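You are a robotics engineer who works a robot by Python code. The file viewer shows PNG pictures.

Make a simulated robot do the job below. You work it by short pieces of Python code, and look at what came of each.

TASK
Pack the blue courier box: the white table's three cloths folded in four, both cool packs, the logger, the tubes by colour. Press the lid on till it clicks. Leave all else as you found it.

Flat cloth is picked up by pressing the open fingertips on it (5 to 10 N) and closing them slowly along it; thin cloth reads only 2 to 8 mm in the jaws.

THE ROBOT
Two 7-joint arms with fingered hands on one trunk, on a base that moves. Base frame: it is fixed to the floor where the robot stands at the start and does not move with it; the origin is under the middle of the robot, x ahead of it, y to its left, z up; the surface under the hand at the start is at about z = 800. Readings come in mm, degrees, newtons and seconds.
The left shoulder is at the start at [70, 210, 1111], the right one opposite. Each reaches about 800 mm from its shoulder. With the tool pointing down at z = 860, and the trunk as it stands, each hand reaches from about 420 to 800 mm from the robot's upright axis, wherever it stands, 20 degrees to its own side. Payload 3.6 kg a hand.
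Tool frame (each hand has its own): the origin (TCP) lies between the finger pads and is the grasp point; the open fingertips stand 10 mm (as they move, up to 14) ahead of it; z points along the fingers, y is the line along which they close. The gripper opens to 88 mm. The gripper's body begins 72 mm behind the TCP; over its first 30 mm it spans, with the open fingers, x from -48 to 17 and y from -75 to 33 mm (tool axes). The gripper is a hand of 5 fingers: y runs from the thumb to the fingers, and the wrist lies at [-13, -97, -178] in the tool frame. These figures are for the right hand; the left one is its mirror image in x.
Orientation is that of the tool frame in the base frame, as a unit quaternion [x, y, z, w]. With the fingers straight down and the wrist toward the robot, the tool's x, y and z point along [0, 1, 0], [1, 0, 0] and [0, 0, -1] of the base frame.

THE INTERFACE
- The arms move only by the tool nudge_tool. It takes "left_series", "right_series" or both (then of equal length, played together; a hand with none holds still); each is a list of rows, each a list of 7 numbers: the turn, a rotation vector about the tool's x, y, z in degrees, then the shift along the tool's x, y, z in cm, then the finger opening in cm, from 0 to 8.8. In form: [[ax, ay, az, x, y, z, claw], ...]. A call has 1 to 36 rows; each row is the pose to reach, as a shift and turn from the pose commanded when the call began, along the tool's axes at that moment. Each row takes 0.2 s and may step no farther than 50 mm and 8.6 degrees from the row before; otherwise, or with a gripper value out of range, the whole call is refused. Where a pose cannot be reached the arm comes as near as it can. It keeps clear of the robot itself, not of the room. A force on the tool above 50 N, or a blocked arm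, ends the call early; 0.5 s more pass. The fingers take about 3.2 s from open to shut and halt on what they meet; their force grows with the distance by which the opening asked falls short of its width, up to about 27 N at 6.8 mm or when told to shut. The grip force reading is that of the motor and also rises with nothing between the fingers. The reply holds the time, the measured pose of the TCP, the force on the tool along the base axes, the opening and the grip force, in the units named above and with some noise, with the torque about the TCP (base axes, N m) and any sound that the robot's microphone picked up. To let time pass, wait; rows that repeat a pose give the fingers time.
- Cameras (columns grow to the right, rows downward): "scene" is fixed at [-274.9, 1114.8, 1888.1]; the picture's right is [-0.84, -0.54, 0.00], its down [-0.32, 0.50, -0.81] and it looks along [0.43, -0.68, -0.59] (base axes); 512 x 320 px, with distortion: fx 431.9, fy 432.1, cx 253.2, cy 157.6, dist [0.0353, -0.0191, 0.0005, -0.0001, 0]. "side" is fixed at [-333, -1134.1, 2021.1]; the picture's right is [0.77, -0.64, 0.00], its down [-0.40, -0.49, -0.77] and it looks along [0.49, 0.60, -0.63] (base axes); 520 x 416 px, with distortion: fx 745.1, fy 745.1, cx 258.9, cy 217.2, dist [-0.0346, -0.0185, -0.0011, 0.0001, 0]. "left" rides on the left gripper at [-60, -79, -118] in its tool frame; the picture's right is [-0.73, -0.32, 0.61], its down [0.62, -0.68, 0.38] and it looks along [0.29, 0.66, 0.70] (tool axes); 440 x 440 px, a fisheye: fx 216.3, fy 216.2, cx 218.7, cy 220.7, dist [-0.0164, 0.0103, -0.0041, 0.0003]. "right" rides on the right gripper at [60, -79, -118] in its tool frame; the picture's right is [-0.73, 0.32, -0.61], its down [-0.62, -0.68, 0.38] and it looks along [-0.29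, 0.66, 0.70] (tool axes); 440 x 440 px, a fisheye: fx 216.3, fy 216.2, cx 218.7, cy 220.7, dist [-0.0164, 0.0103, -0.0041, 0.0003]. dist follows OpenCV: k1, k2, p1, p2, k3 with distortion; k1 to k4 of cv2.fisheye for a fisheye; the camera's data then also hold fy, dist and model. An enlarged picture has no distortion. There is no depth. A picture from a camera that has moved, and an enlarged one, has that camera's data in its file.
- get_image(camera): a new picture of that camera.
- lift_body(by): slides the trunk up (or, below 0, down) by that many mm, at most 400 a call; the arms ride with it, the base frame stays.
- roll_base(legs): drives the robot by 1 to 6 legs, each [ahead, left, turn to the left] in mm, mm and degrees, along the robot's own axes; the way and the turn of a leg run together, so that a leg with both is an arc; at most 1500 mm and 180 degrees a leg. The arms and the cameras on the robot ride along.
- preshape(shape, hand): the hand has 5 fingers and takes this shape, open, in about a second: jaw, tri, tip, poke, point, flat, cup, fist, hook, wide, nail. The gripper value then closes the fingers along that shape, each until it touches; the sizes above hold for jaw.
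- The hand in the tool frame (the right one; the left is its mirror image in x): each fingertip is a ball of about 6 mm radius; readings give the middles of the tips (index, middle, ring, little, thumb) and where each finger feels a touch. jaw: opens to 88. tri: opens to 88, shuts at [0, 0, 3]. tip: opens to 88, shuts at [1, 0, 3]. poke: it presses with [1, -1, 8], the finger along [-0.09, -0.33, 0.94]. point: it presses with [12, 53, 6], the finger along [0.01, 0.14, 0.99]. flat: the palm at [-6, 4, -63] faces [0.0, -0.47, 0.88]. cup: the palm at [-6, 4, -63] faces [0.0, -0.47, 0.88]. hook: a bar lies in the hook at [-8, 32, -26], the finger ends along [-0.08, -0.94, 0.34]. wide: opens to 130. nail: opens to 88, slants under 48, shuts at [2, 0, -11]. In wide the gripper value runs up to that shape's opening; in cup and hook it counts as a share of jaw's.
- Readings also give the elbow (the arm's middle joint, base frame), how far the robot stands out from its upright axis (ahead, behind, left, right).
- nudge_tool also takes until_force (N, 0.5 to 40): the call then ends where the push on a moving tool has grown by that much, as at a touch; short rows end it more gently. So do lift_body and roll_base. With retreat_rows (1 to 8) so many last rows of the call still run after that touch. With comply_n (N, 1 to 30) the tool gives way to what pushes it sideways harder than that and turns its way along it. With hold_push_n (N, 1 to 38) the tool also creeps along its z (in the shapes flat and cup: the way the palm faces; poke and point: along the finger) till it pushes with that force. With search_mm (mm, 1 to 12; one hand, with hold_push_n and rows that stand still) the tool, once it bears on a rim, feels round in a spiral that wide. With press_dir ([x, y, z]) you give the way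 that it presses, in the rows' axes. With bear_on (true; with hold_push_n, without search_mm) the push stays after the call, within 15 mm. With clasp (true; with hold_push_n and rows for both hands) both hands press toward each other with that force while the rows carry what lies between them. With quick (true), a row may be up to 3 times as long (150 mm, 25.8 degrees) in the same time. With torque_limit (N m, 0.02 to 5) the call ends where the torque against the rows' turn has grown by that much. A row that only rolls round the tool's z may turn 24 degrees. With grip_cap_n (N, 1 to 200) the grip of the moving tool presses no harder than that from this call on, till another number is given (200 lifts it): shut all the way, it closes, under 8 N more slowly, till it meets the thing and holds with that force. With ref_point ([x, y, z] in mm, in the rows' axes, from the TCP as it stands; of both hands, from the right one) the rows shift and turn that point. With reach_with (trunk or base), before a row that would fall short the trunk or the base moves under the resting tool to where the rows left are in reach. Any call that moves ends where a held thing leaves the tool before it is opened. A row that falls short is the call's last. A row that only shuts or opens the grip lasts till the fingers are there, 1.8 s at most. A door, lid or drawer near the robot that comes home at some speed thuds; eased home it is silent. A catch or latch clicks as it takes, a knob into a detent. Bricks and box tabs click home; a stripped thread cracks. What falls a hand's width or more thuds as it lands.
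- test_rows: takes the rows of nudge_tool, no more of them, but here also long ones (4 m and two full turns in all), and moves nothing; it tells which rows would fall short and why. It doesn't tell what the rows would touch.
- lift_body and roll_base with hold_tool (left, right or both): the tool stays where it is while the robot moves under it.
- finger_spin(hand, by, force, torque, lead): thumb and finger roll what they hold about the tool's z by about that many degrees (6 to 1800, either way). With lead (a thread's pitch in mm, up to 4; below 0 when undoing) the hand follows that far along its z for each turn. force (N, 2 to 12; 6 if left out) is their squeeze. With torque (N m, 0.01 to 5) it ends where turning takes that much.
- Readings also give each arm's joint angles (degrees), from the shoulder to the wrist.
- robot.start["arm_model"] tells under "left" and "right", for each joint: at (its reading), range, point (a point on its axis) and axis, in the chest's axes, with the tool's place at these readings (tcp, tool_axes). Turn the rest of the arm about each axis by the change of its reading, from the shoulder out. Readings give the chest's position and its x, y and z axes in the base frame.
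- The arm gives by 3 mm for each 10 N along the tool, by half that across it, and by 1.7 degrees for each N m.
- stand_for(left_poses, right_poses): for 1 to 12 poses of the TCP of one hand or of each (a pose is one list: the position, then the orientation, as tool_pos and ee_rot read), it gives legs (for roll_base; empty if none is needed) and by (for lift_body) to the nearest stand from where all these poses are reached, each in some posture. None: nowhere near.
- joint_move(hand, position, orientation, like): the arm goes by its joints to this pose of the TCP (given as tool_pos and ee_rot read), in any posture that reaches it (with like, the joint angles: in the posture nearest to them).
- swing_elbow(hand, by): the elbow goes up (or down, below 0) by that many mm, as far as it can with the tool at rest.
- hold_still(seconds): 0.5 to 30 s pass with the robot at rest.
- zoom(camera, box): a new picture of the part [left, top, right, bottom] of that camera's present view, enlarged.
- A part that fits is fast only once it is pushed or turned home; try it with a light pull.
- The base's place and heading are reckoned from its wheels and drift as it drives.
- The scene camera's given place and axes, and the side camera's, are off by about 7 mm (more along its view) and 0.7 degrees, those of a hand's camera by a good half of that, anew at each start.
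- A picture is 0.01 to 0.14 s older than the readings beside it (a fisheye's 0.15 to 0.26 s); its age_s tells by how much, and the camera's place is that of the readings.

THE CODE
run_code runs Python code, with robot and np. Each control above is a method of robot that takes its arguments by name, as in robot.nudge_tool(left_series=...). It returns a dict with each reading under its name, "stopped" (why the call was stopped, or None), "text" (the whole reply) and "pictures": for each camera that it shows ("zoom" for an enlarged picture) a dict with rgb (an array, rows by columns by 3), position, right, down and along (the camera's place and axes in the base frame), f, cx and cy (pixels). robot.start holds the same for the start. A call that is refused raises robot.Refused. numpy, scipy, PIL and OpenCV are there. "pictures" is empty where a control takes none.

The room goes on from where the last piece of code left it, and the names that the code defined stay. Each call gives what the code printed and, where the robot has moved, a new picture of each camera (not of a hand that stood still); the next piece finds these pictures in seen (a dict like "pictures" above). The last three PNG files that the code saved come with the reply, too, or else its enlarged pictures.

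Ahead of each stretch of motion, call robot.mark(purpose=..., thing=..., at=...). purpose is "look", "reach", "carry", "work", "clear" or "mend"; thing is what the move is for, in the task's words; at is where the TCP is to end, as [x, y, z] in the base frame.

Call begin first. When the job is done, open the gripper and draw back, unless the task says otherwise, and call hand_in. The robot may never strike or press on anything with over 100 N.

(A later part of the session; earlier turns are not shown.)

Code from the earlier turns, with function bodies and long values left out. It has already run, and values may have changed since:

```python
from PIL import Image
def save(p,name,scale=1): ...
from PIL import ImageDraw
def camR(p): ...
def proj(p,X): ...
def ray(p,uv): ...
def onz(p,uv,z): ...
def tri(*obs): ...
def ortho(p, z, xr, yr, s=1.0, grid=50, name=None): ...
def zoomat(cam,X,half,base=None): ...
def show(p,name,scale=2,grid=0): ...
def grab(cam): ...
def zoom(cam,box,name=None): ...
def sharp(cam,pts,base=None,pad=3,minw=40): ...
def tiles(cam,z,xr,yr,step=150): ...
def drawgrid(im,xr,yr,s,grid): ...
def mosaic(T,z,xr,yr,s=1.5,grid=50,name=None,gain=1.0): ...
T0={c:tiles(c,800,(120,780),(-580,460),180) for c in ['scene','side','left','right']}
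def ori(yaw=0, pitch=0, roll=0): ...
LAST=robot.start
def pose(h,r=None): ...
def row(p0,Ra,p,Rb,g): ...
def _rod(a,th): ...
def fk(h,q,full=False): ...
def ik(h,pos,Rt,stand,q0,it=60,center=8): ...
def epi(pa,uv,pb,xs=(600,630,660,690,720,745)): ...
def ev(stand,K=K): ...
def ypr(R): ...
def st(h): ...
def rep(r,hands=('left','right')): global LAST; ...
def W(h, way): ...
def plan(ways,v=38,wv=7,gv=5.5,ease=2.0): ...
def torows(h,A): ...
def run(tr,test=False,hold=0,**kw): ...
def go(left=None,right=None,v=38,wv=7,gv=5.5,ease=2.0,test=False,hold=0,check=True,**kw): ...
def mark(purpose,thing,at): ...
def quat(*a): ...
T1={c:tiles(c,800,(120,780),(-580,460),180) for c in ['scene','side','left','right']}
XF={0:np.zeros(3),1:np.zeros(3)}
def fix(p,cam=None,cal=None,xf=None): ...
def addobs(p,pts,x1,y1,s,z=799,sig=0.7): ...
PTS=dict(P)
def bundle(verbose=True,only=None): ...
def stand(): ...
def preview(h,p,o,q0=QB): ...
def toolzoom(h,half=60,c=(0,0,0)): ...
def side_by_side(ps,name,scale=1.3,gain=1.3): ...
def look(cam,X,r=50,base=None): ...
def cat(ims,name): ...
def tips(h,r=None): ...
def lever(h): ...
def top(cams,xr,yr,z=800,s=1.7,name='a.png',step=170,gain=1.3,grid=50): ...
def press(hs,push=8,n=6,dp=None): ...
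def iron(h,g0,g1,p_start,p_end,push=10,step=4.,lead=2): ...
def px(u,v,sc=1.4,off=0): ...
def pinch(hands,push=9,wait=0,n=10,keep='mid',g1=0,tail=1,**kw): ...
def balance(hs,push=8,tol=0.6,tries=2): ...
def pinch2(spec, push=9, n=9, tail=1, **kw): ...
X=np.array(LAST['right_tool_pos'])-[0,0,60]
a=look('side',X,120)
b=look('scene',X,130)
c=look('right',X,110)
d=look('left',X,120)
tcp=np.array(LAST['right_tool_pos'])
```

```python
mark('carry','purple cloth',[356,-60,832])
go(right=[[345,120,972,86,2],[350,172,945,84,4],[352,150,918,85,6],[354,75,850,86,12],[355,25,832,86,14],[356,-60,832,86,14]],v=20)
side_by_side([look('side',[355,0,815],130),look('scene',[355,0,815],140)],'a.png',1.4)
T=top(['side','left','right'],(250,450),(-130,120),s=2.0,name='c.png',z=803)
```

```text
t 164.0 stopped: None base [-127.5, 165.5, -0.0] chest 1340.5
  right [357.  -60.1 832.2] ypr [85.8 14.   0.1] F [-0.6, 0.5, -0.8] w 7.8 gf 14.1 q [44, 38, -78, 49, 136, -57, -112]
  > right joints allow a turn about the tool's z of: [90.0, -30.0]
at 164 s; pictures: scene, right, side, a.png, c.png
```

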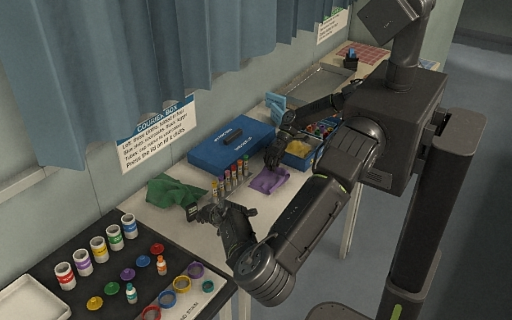

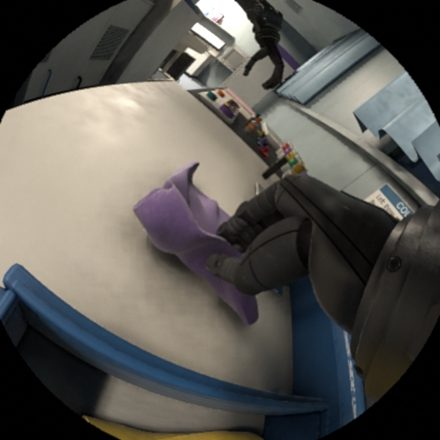

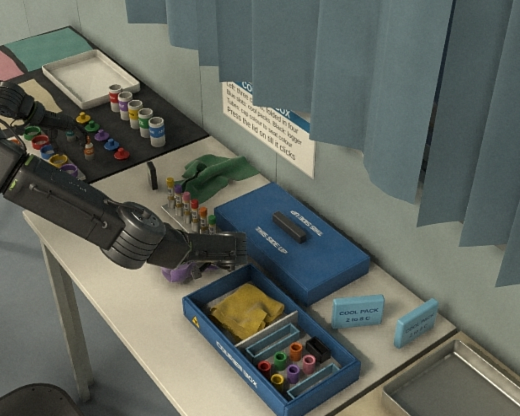

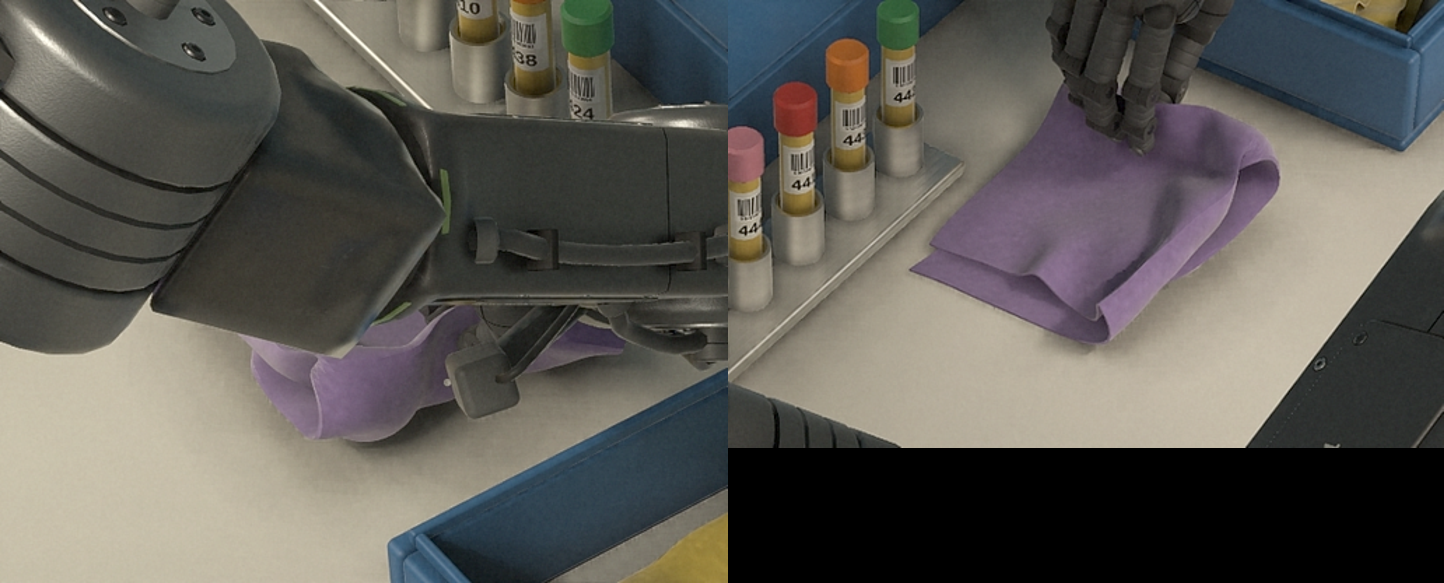

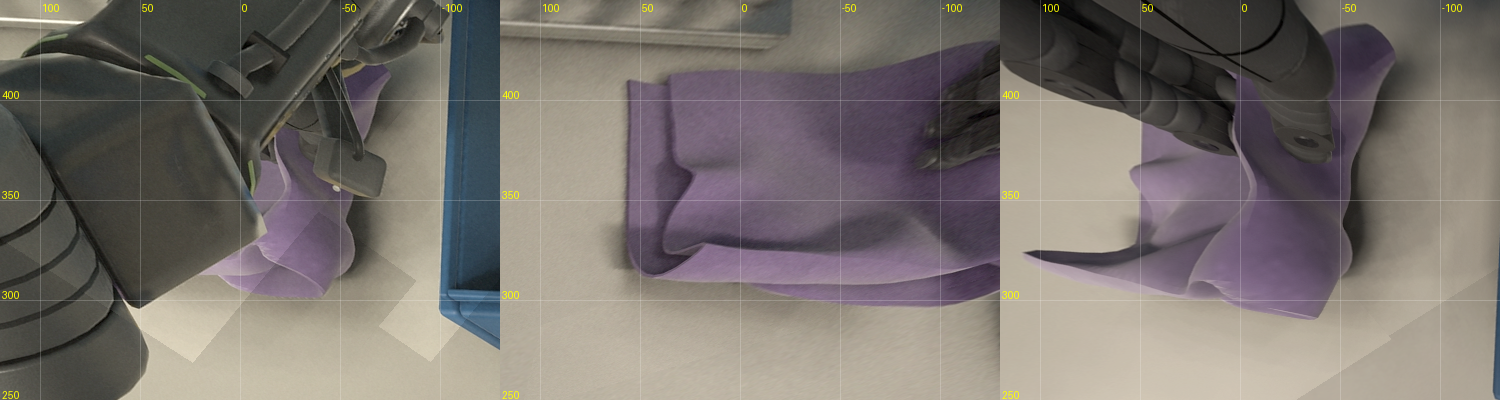

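```python
mark('carry','purple cloth',[362,-294,848])
go(right=[[357,-95,868,85,10],[358,-150,892,83,8],[360,-225,892,78,6],[361,-280,872,72,4],[362,-294,848,70,3]],v=20)
side_by_side([look('side',[360,-235,835],120),look('scene',[360,-235,835],130)],'a.png',1.4)
T=top(['side','scene','right'],(250,470),(-350,-120),s=2.0,name='c.png',z=825)
```

```text
right hand would fall short: row 14, 15, 16 (row 14: the arm is stretched; short by 5.0 mm and 0.0 degrees; the last pose is in reach with the trunk moved by -150.0 mm; with reach_with the robot looks for a place from which the rows are in reach)
right fingertips at the last pose, as now bent (base frame): [[361.0, -283.0, 845.0], [374.0, -289.0, 846.0], [385.0, -297.0, 847.0], [398.0, -301.0, 858.0], [360.0, -296.0, 847.0]]
Traceback (most recent call last):
  File "code68", line 3, in <module>
    go(right=[[357,-95,868,85,10],[358,-150,892,83,8],[360,-225,892,78,6],[361,-280,872,72,4],[362,-294,848,70,3]],v=20)
    ~~^^^^^^^^^^^^^^^^^^^^^^^^^^^^^^^^^^^^^^^^^^^^^^^^^^^^^^^^^^^^^^^^^^^^^^^^^^^^^^^^^^^^^^^^^^^^^^^^^^^^^^^^^^^^^^^^^^
  File "code15", line 56, in go
    if 'fall short' in r['text']: print(r['text']); raise RuntimeError('short')
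                                                    ^^^^^^^^^^^^^^^^^^^^^^^^^^^
RuntimeError: short
at 164 s; pictures: scene, side
```

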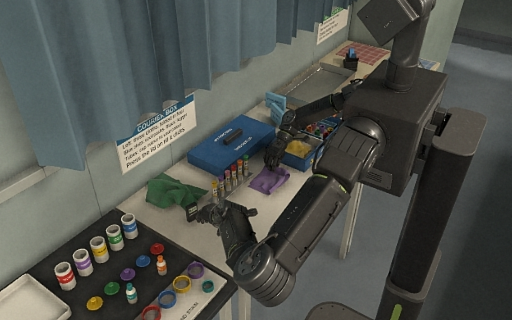

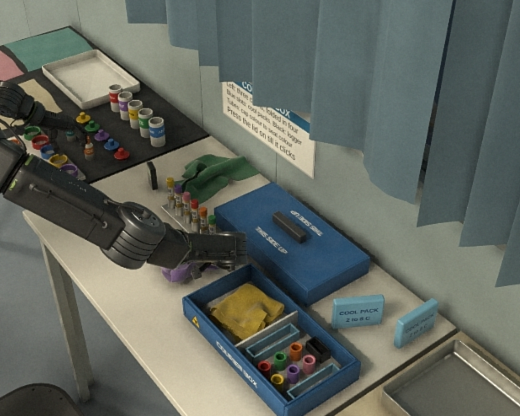

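```python
print(LAST['time'], st('left'), st('right'))
G=zoom('side',[0,290,150,410]); show(G,'a.png',2,50)
K2=[('right',[362,-296,848],85),('right',[540,178,809],52),('left',[540,275,809],-70),('right',[520,150,1150],25),('left',[520,330,1150],-25),('right',[400,20,1050],10),('left',[400,210,1050],-10),('right',[200,20,815],3),('left',[200,210,815],-5),('right',[300,20,809],3),('left',[300,210,809],-5),('right',[310,100,809],88)]
for s_ in [(-10,95,0,1340),(-10,95,0,1290),(-10,95,0,1250),(10,95,0,1290),(-30,100,0,1250)]: ev(s_,K2)
TG=tiles('left',805,(450,770),(120,380),160); mosaic(TG,805,(430,780),(100,400),2.4,name='b.png',gain=1.3)
```

```text
164.0 [304.8 400.3 944.5 -24.7  10.   -0.3  46. ] [357.  -60.1 832.2  85.8  14.    0.1   0. ]
(-10, 95, 0, 1340)  20  16  31  18  18   7   5  22  26  20  24  41
(-10, 95, 0, 1290)  19  25  31  19  15   7   5  16  15  12  16  36
(-10, 95, 0, 1250)  19  29  29  19  12   6   3  10   7   5   9  32
(10, 95, 0, 1290)  22  28  33  19  14   3   1  17  14  13  16  36
(-30, 100, 0, 1250)  16  27  28  19  13   9   7  10   8   5   8  33
at 164 s; pictures: a.png, b.png
```

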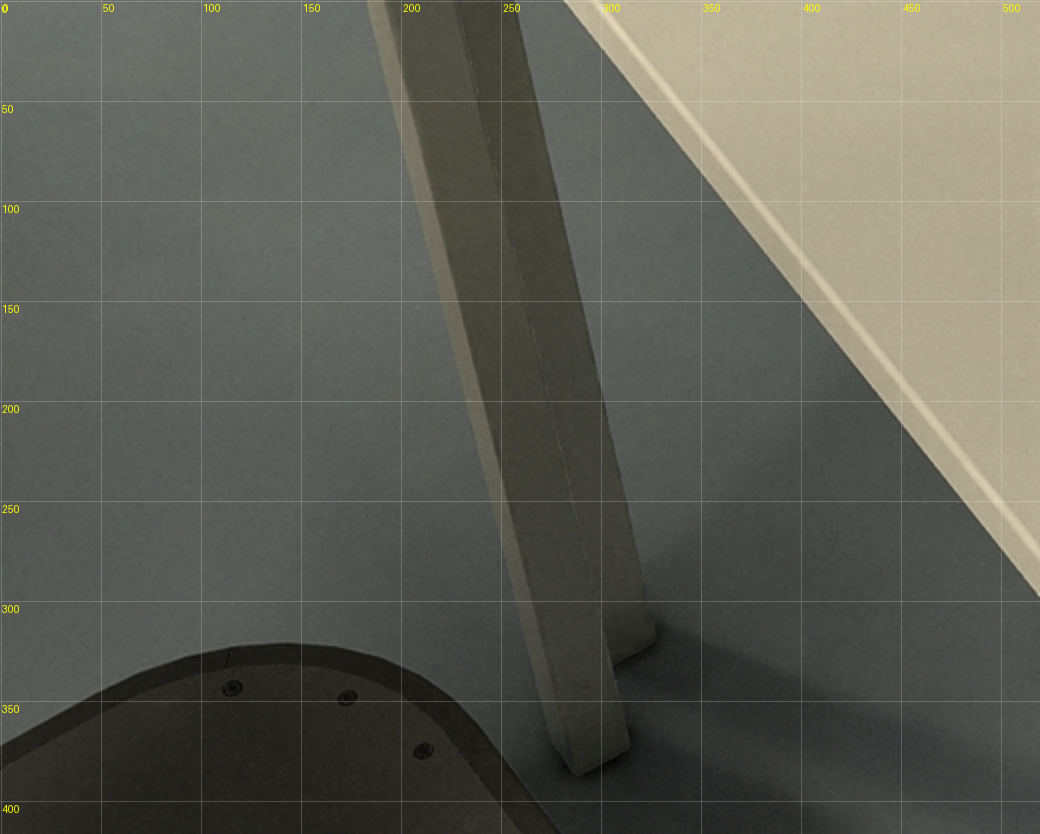

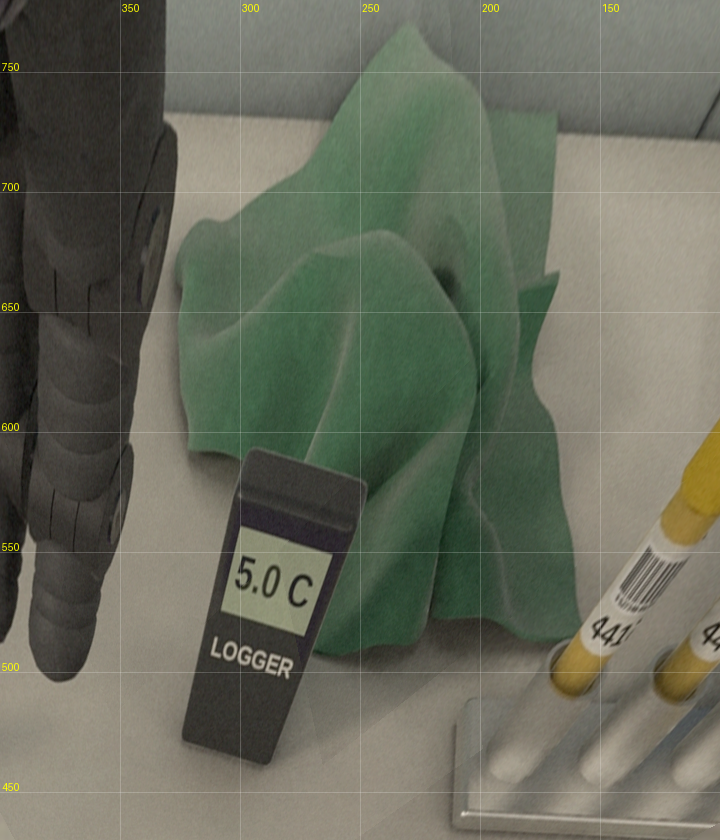

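```python
leg=onz(G,(289,388),0); print('leg corner',leg,onz(G,(315,374),0))
assert leg[1]>385
mark('carry','purple cloth',[357,-60,832])
rep(robot.roll_base(legs=[[112,-70,0]],hold_tool='both'))
STAND=2; XF[2]=np.zeros(3)
```

```text
leg corner [180.1 396.2   0. ] [207.5 394.7  -0. ]
t 167.7 stopped: None base [-12.9, 93.2, -0.4] chest 1341.3
  left [303.6 402.3 944.2] ypr [-24.8  10.   -0.4] F [-0.1, 1.3, 1.0] w 44.6 gf 0.0 q [-40, 95, -22, 127, -46, -24, 115]
  right [355.8 -58.2 832.2] ypr [85.9 14.   0.2] F [-0.5, 0.7, -0.8] w 7.8 gf 13.9 q [36, 51, -84, 86, 128, -32, -99]
at 168 s; pictures: scene, side
```

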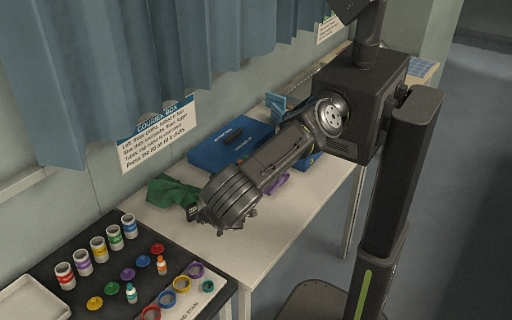

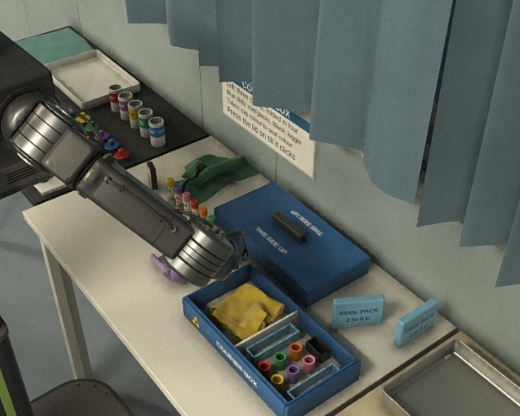

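```python
T2={'left':tiles('left',830,(400,800),(-100,430),180),'right':tiles('right',820,(240,520),(-340,100),160)}
mosaic(T2['left'],799,(400,950),(-350,450),1.3,name='a.png',gain=1.3)
def overlay(p,name,scale=2,names=None):
    p=fix(p); show(p,name,scale); im=Image.open(name); dr=ImageDraw.Draw(im)
    for n,X in PTS.items():
        if names and n not in names: continue
        u,v=(proj(p,X)[0]+.5)*scale
        if 0<u<im.width and 0<v<im.height: dr.ellipse([u-2,v-2,u+2,v+2],outline=(255,0,0)); dr.text((u+4,v),n,fill=(255,255,0))
    im.save(name)
La=look('left',[490,130,850],150); overlay(La,'b.png',2)
Ra=look('right',[420,-20,810],80); overlay(Ra,'c.png',2)
```

```text
at 168 s; pictures: a.png, b.png, c.png
```

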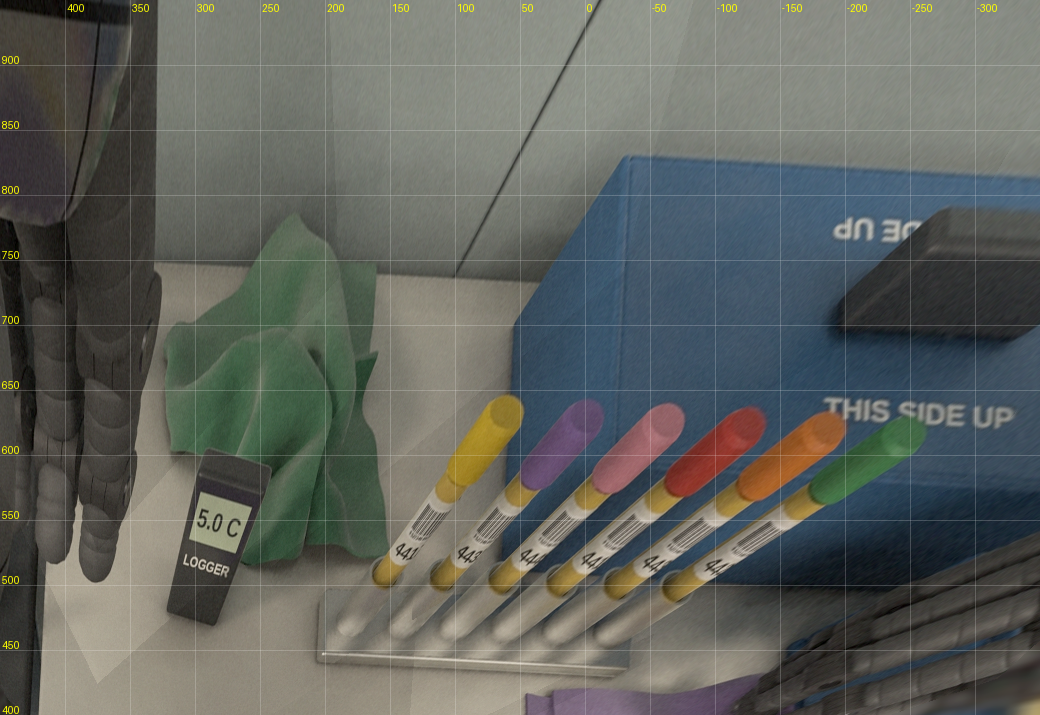

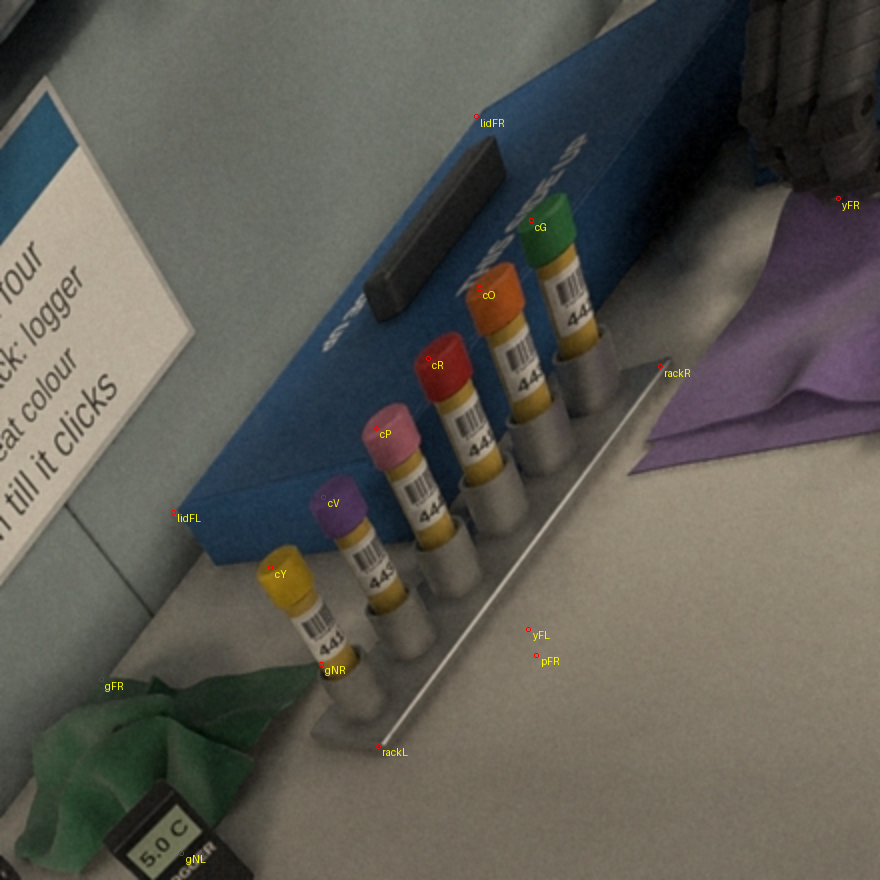

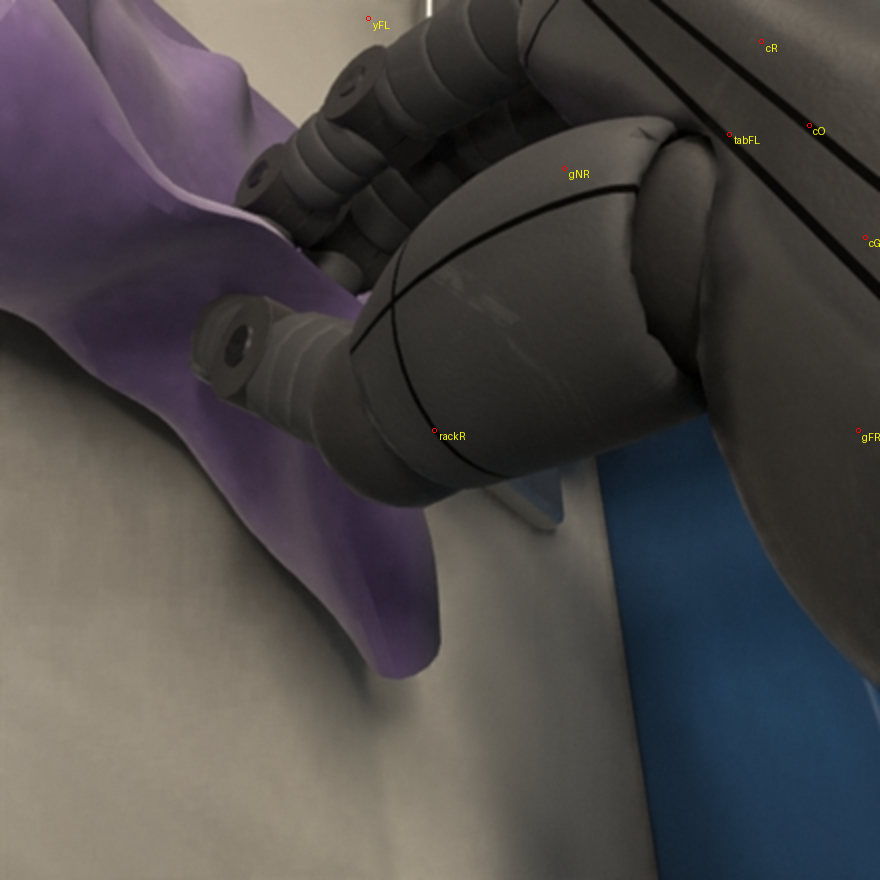

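```python
addobs(T2['left'][0],dict(cY=(506,412),cV=(587,416),cP=(668,420),cR=(748,424),cO=(828,428),cG=(908,433),rackL=(324,654),lidFL=(627,155),gFR=(377,263)),950,450,1.3,sig=1.2)
ZT=bundle(only=('c','s','div','g','lid'))
```

```text
scene [-0.8, 0.31, -0.38] [ 2.6 -0.2  1.4]
side [-0.01, -0.02, 0.07] [-2.7  2.2  3.3]
left [0.18, 0.23, -0.16] [-2.4 -2.3 -2. ]
right [0.07, 0.2, -0.26] [-2.1  1.6 -0. ]
table 798.8876172959651 cost 27.72058267014819 {0: [0.13, -3.05, -0.36], 1: [-2.66, -0.79, -0.15], 2: [0.0, 0.0, 0.0]}
cG [452.9  -3.4 894.8] [('le', 0.4), ('ri', 0.9), ('le', 1.8), ('ri', 0.5), ('si', 0.8), ('sc', 1.1), ('le', 0.3)]
cO [454.9  34.7 895.1] [('le', 0.6), ('le', 1.6), ('ri', 0.5), ('si', 0.6), ('sc', 0.9), ('le', 0.1)]
cP [458.7 110.6 894.7] [('sc', 0.2), ('le', 0.5), ('si', 0.9), ('le', 0.6), ('ri', 0.5), ('le', 0.5)]
cR [456.6  72.7 894.7] [('sc', 0.4), ('le', 0.6), ('si', 0.6), ('le', 1.0), ('ri', 0.4), ('le', 0.5)]
cV [460.5 148.6 894.8] [('sc', 0.6), ('le', 0.4), ('si', 0.8), ('le', 0.4), ('ri', 0.7), ('le', 0.4)]
cY [462.4 186.7 894.8] [('sc', 0.7), ('le', 0.9), ('si', 0.7), ('le', 0.7), ('ri', 0.9), ('le', 0.6)]
div [ 432.  -333.8  849. ] [('sc', 0.2), ('ri', 0.4), ('si', 0.2), ('ri', 0.5)]
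gFR [742.6 161.6 800.2] [('sc', 0.3), ('le', 0.5), ('ri', 0.4), ('le', 0.7), ('ri', 0.3), ('si', 0.5), ('le', 0.5)]
gNL [520.3 284.1 803.1] [('le', 0.2), ('ri', 0.2)]
gNR [517.1 152.6 801.4] [('sc', 1.1), ('le', 1.1), ('ri', 0.2), ('le', 0.9), ('ri', 0.6)]
lidFL [697.3  56.  851.1] [('sc', 0.2), ('le', 0.5), ('ri', 0.3), ('le', 0.4), ('ri', 0.6), ('si', 0.2), ('le', 0.8)]
lidFR [ 676.9 -311.8  850.7] [('sc', 0.2), ('ri', 0.2), ('si', 0.1)]
lidNR [ 489.2 -301.9  850.7] [('sc', 1.3), ('ri', 0.9), ('si', 0.5)]
sG [ 328.  -399.1  838.9] [('ri', 0.3), ('si', 0.2), ('ri', 0.3)]
sO [ 369. -401.  839.] [('sc', 0.8), ('ri', 0.3), ('si', 0.3), ('ri', 0.2)]
sP [ 366.9 -442.9  839.5] [('sc', 0.9), ('ri', 0.5), ('si', 0.3), ('ri', 0.4)]
sR [ 283.8 -420.8  810.5] [('ri', 0.0)]
sV [ 325.7 -441.4  838.8] [('ri', 0.5), ('si', 0.3), ('ri', 0.4)]
sY [ 278.2 -488.9  784.6] [('ri', 0.0)]
at 168 s; pictures: none, as the robot has not moved
```

```python
mark('carry','purple cloth',[353,-292,846])
go(right=[[355,-93,868,86,10],[354,-150,892,86,8],[353,-225,892,86,6],[353,-280,872,86,4],[353,-293,848,86,3]],v=20)
side_by_side([look('side',[355,-235,835],120),look('right',[355,-235,830],100)],'a.png',1.4)
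T=top(['side','scene','right'],(250,470),(-350,-120),s=2.0,name='c.png',z=825)
```

```text
t 171.4 stopped: None base [-12.9, 93.2, -0.4] chest 1341.1
  right [ 352.3 -293.2  848.4] ypr [86.1  3.2 -0. ] F [-0.1, 0.0, -0.6] w 7.8 gf 14.0 q [39, 66, -82, 70, 137, -53, -118]
  > right joints allow a turn about the tool's z of: [90.0, -100.0]
at 171 s; pictures: scene, right, side, a.png, c.png
```

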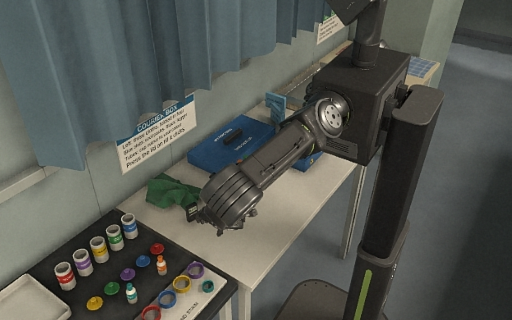

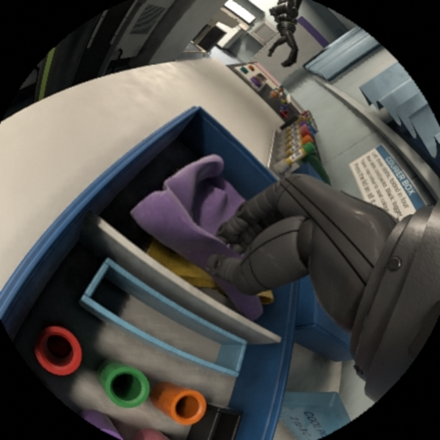

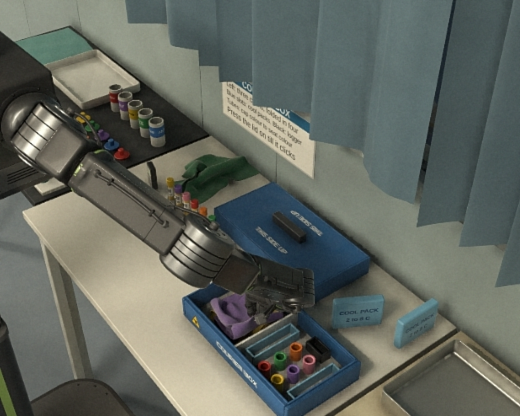

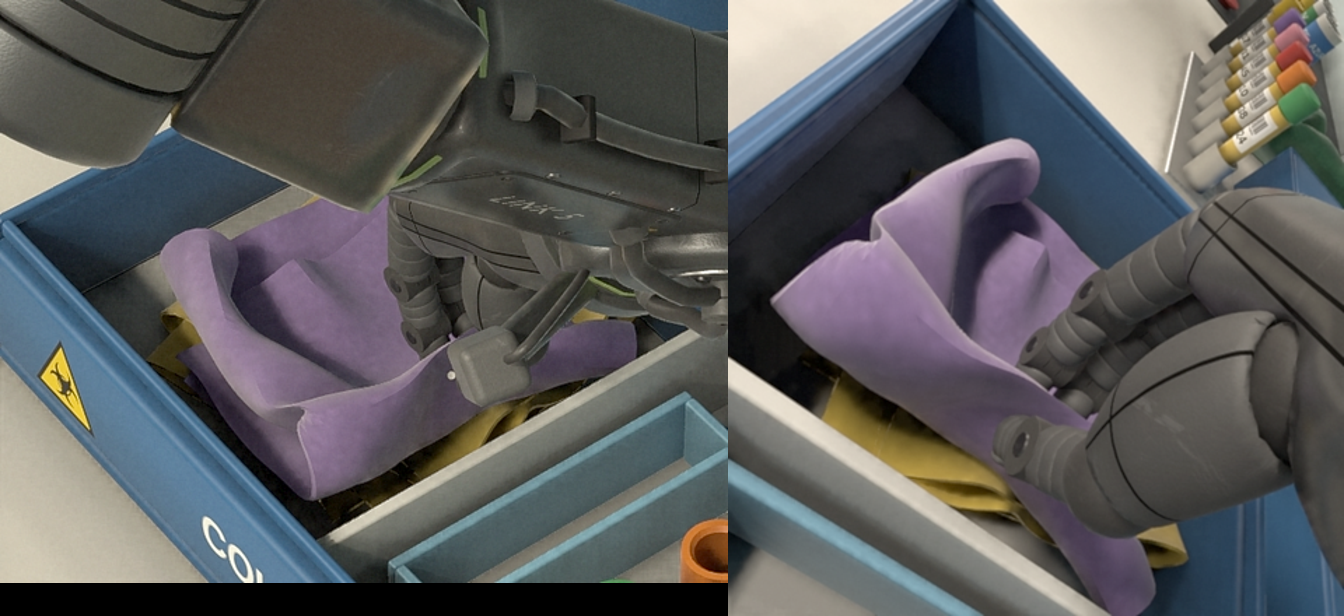

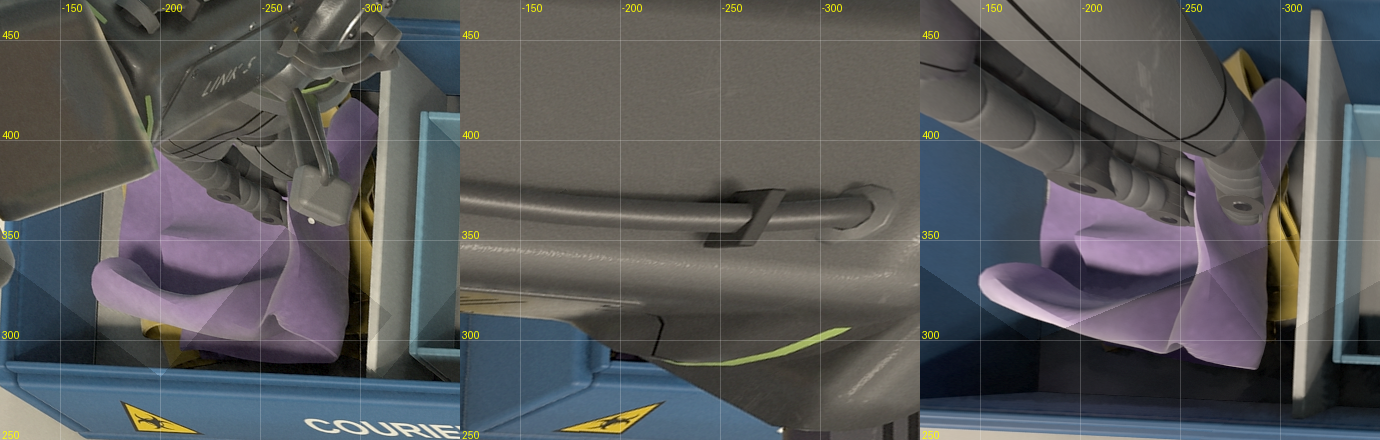

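```python
mark('carry','purple cloth',[353,-295,837])
go(right=[[353,-296,837,86,2]],v=10)
mark('clear','purple cloth',[345,-235,920])
go(right=[[353,-294,845,86,0,0,17],[353,-296,872,84,0,0,24],[345,-235,920,70,0,0,30]],v=18,gv=6,ease=1)
side_by_side([look('side',[355,-240,825],110),look('right',[355,-240,825],100)],'a.png',1.5)
T=top(['side','right'],(250,470),(-350,-120),s=2.6,name='c.png',z=822)
```

```text
t 173.2 stopped: None base [-12.9, 93.2, -0.4] chest 1341.1
  right [ 353.1 -296.4  836.8] ypr [86.1  2.1  0.2] F [-0.2, -0.4, 0.2] w 6.3 gf 13.7 q [38, 64, -82, 67, 136, -53, -118]
  > right joints allow a turn about the tool's z of: [90.0, -100.0]
t 175.8 stopped: None base [-12.9, 93.2, -0.4] chest 1341.1
  right [ 345.4 -233.6  919.3] ypr [69.9 -0.2 -0. ] F [-0.1, -0.2, -0.4] w 30.2 gf 0.1 q [43, 80, -85, 102, 117, -32, -77]
  > right joints allow a turn about the tool's z of: [20.0, -170.0]
at 176 s; pictures: scene, right, side, a.png, c.png
```

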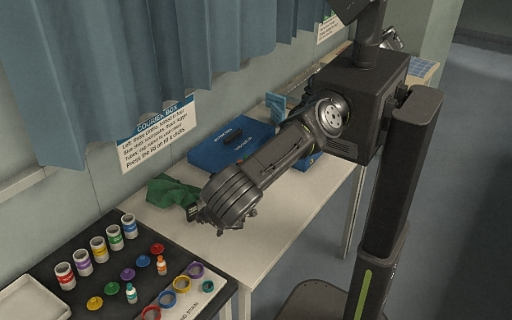

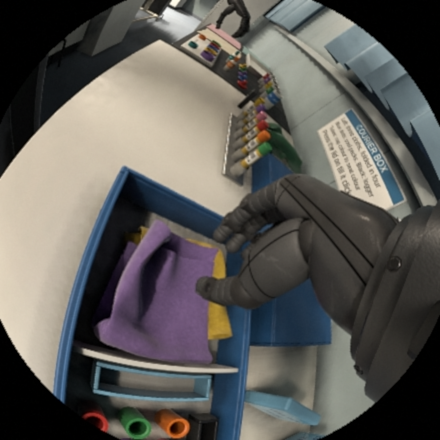

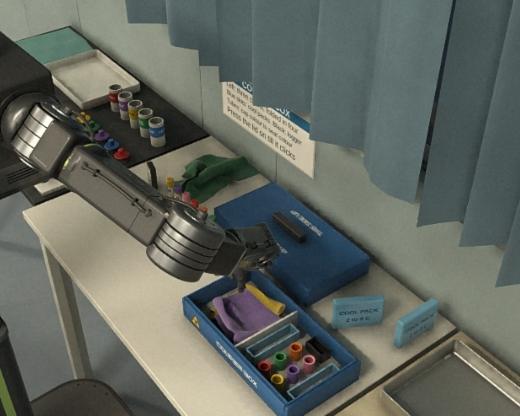

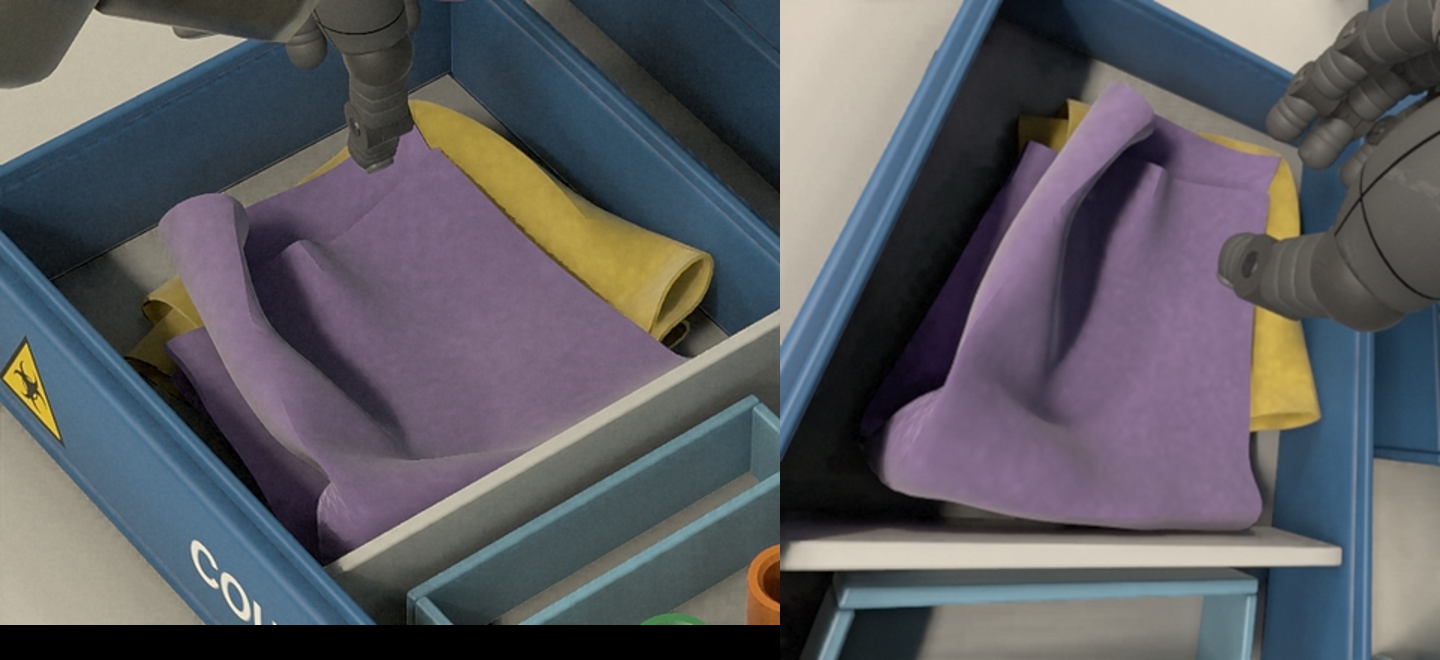

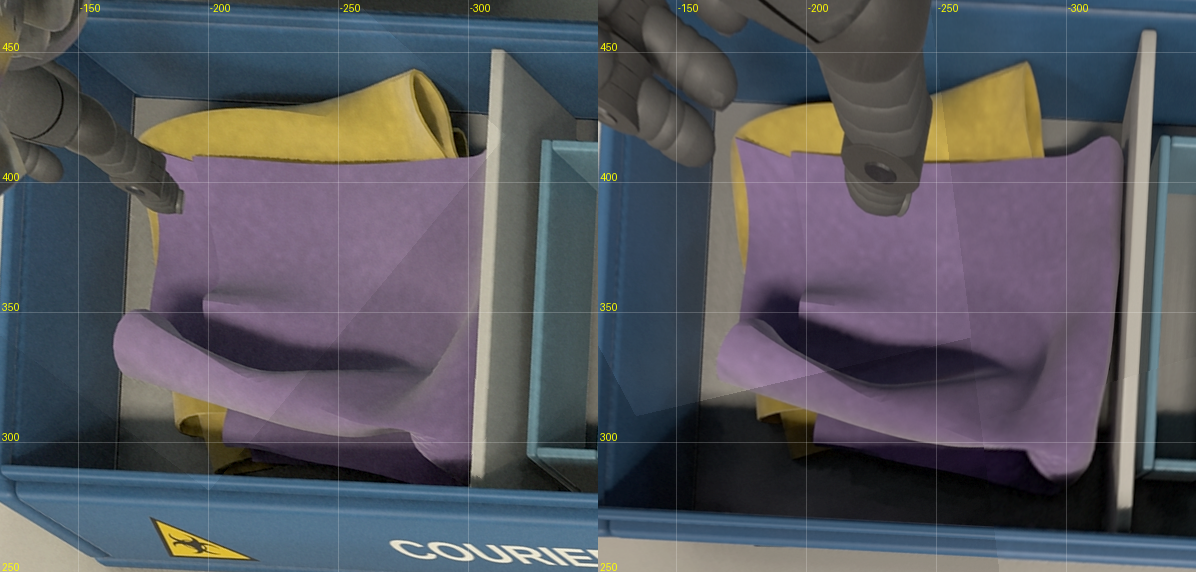

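```python
mark('work','purple cloth',[303,-203,840])
go(right=[[366,-205,875,70,0,0,18],[366,-203,840,70,0,0,12],[335,-203,837,70,0,0,12],[304,-204,839,70,0,0,12],[300,-204,862,68,0,0,14],[320,-190,920,60,0,0,28]],v=15,gv=6)
side_by_side([look('side',[355,-240,825],110),look('right',[355,-240,825],100)],'a.png',1.5)
T=top(['side','right'],(250,470),(-350,-120),s=2.6,name='c.png',z=822)
```

```text
t 180.4 stopped: None base [-12.9, 93.2, -0.4] chest 1341.9
  right [ 320.  -189.9  919.5] ypr [59.7 -0.2 -0.1] F [-0.3, 0.0, -0.5] w 26.4 gf 0.0 q [43, 81, -90, 115, 89, -19, -41]
  > right joints allow a turn about the tool's z of: [0.0, -200.0]
at 180 s; pictures: scene, right, side, a.png, c.png
```

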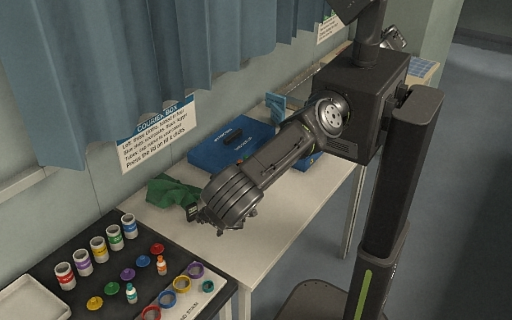

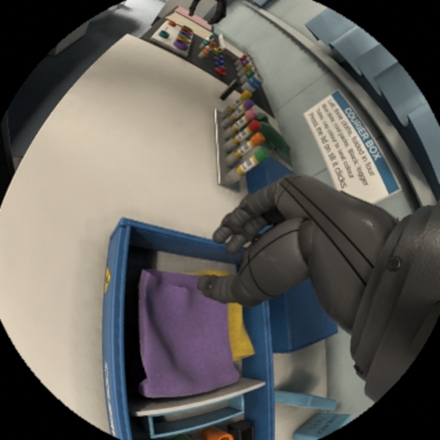

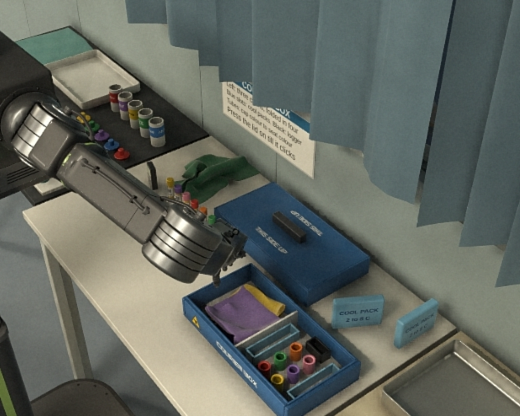

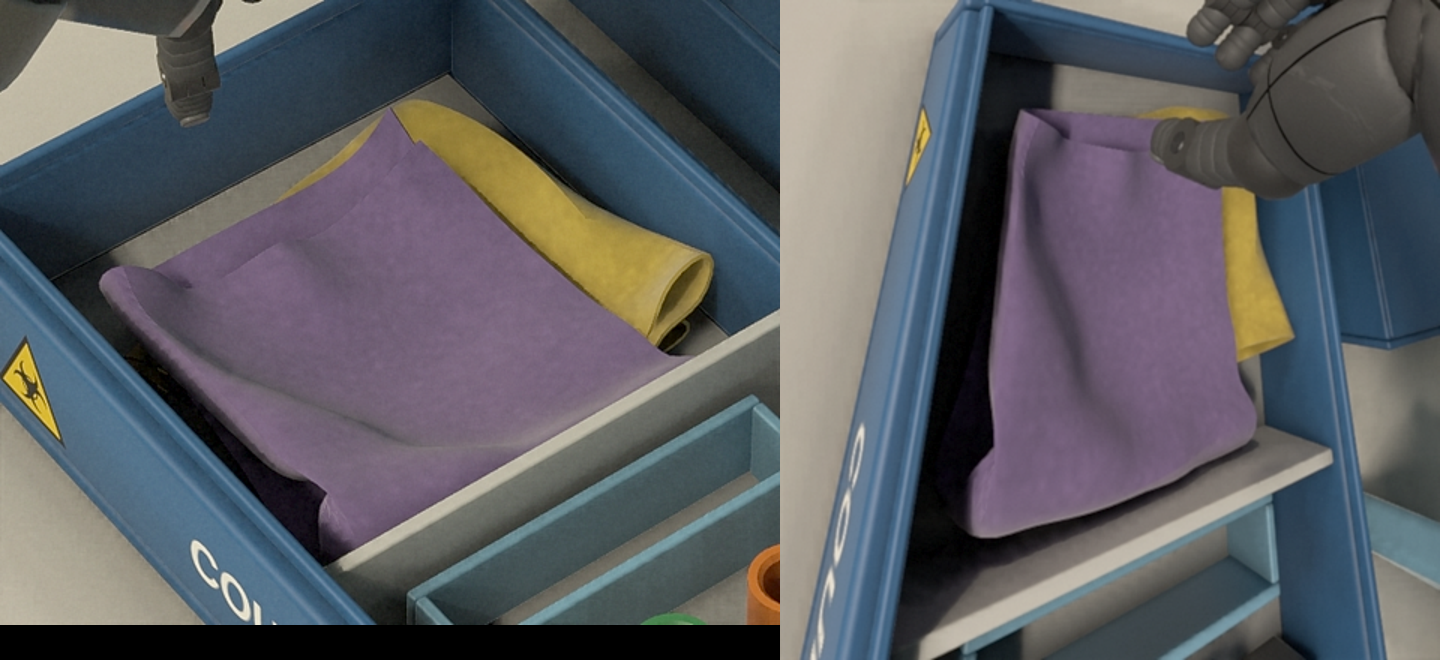

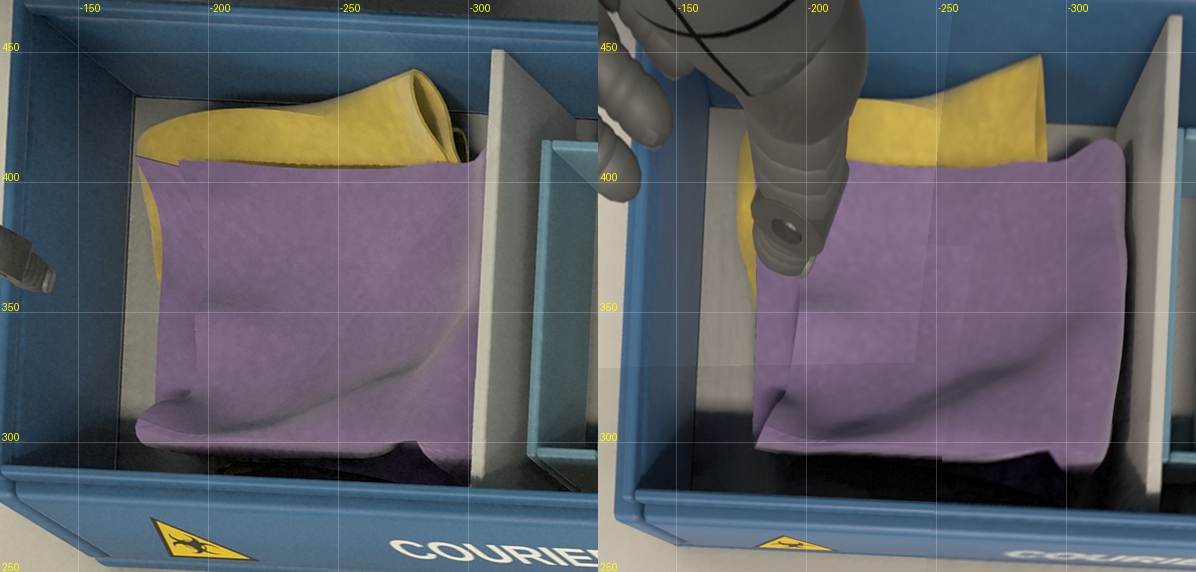

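```python
ims=[mosaic(T[c],869,(440,520),(260,350),4,grid=10,gain=1.4) for T,c in ((T0,'left'),(T1,'left'),(T1,'right'),(T1,'side'))]
cat(ims,'a.png')
ims=[mosaic(T[c],802,(490,650),(130,350),3.2,grid=20,gain=1.5) for T,c in ((T0,'left'),(T1,'right'))]
cat(ims,'b.png')
side_by_side([look('scene',[550,230,815],95),look('side',[550,230,815],95)],'c.png',1.45,gain=1.5)
```

```text
at 180 s; pictures: a.png, b.png, c.png
```

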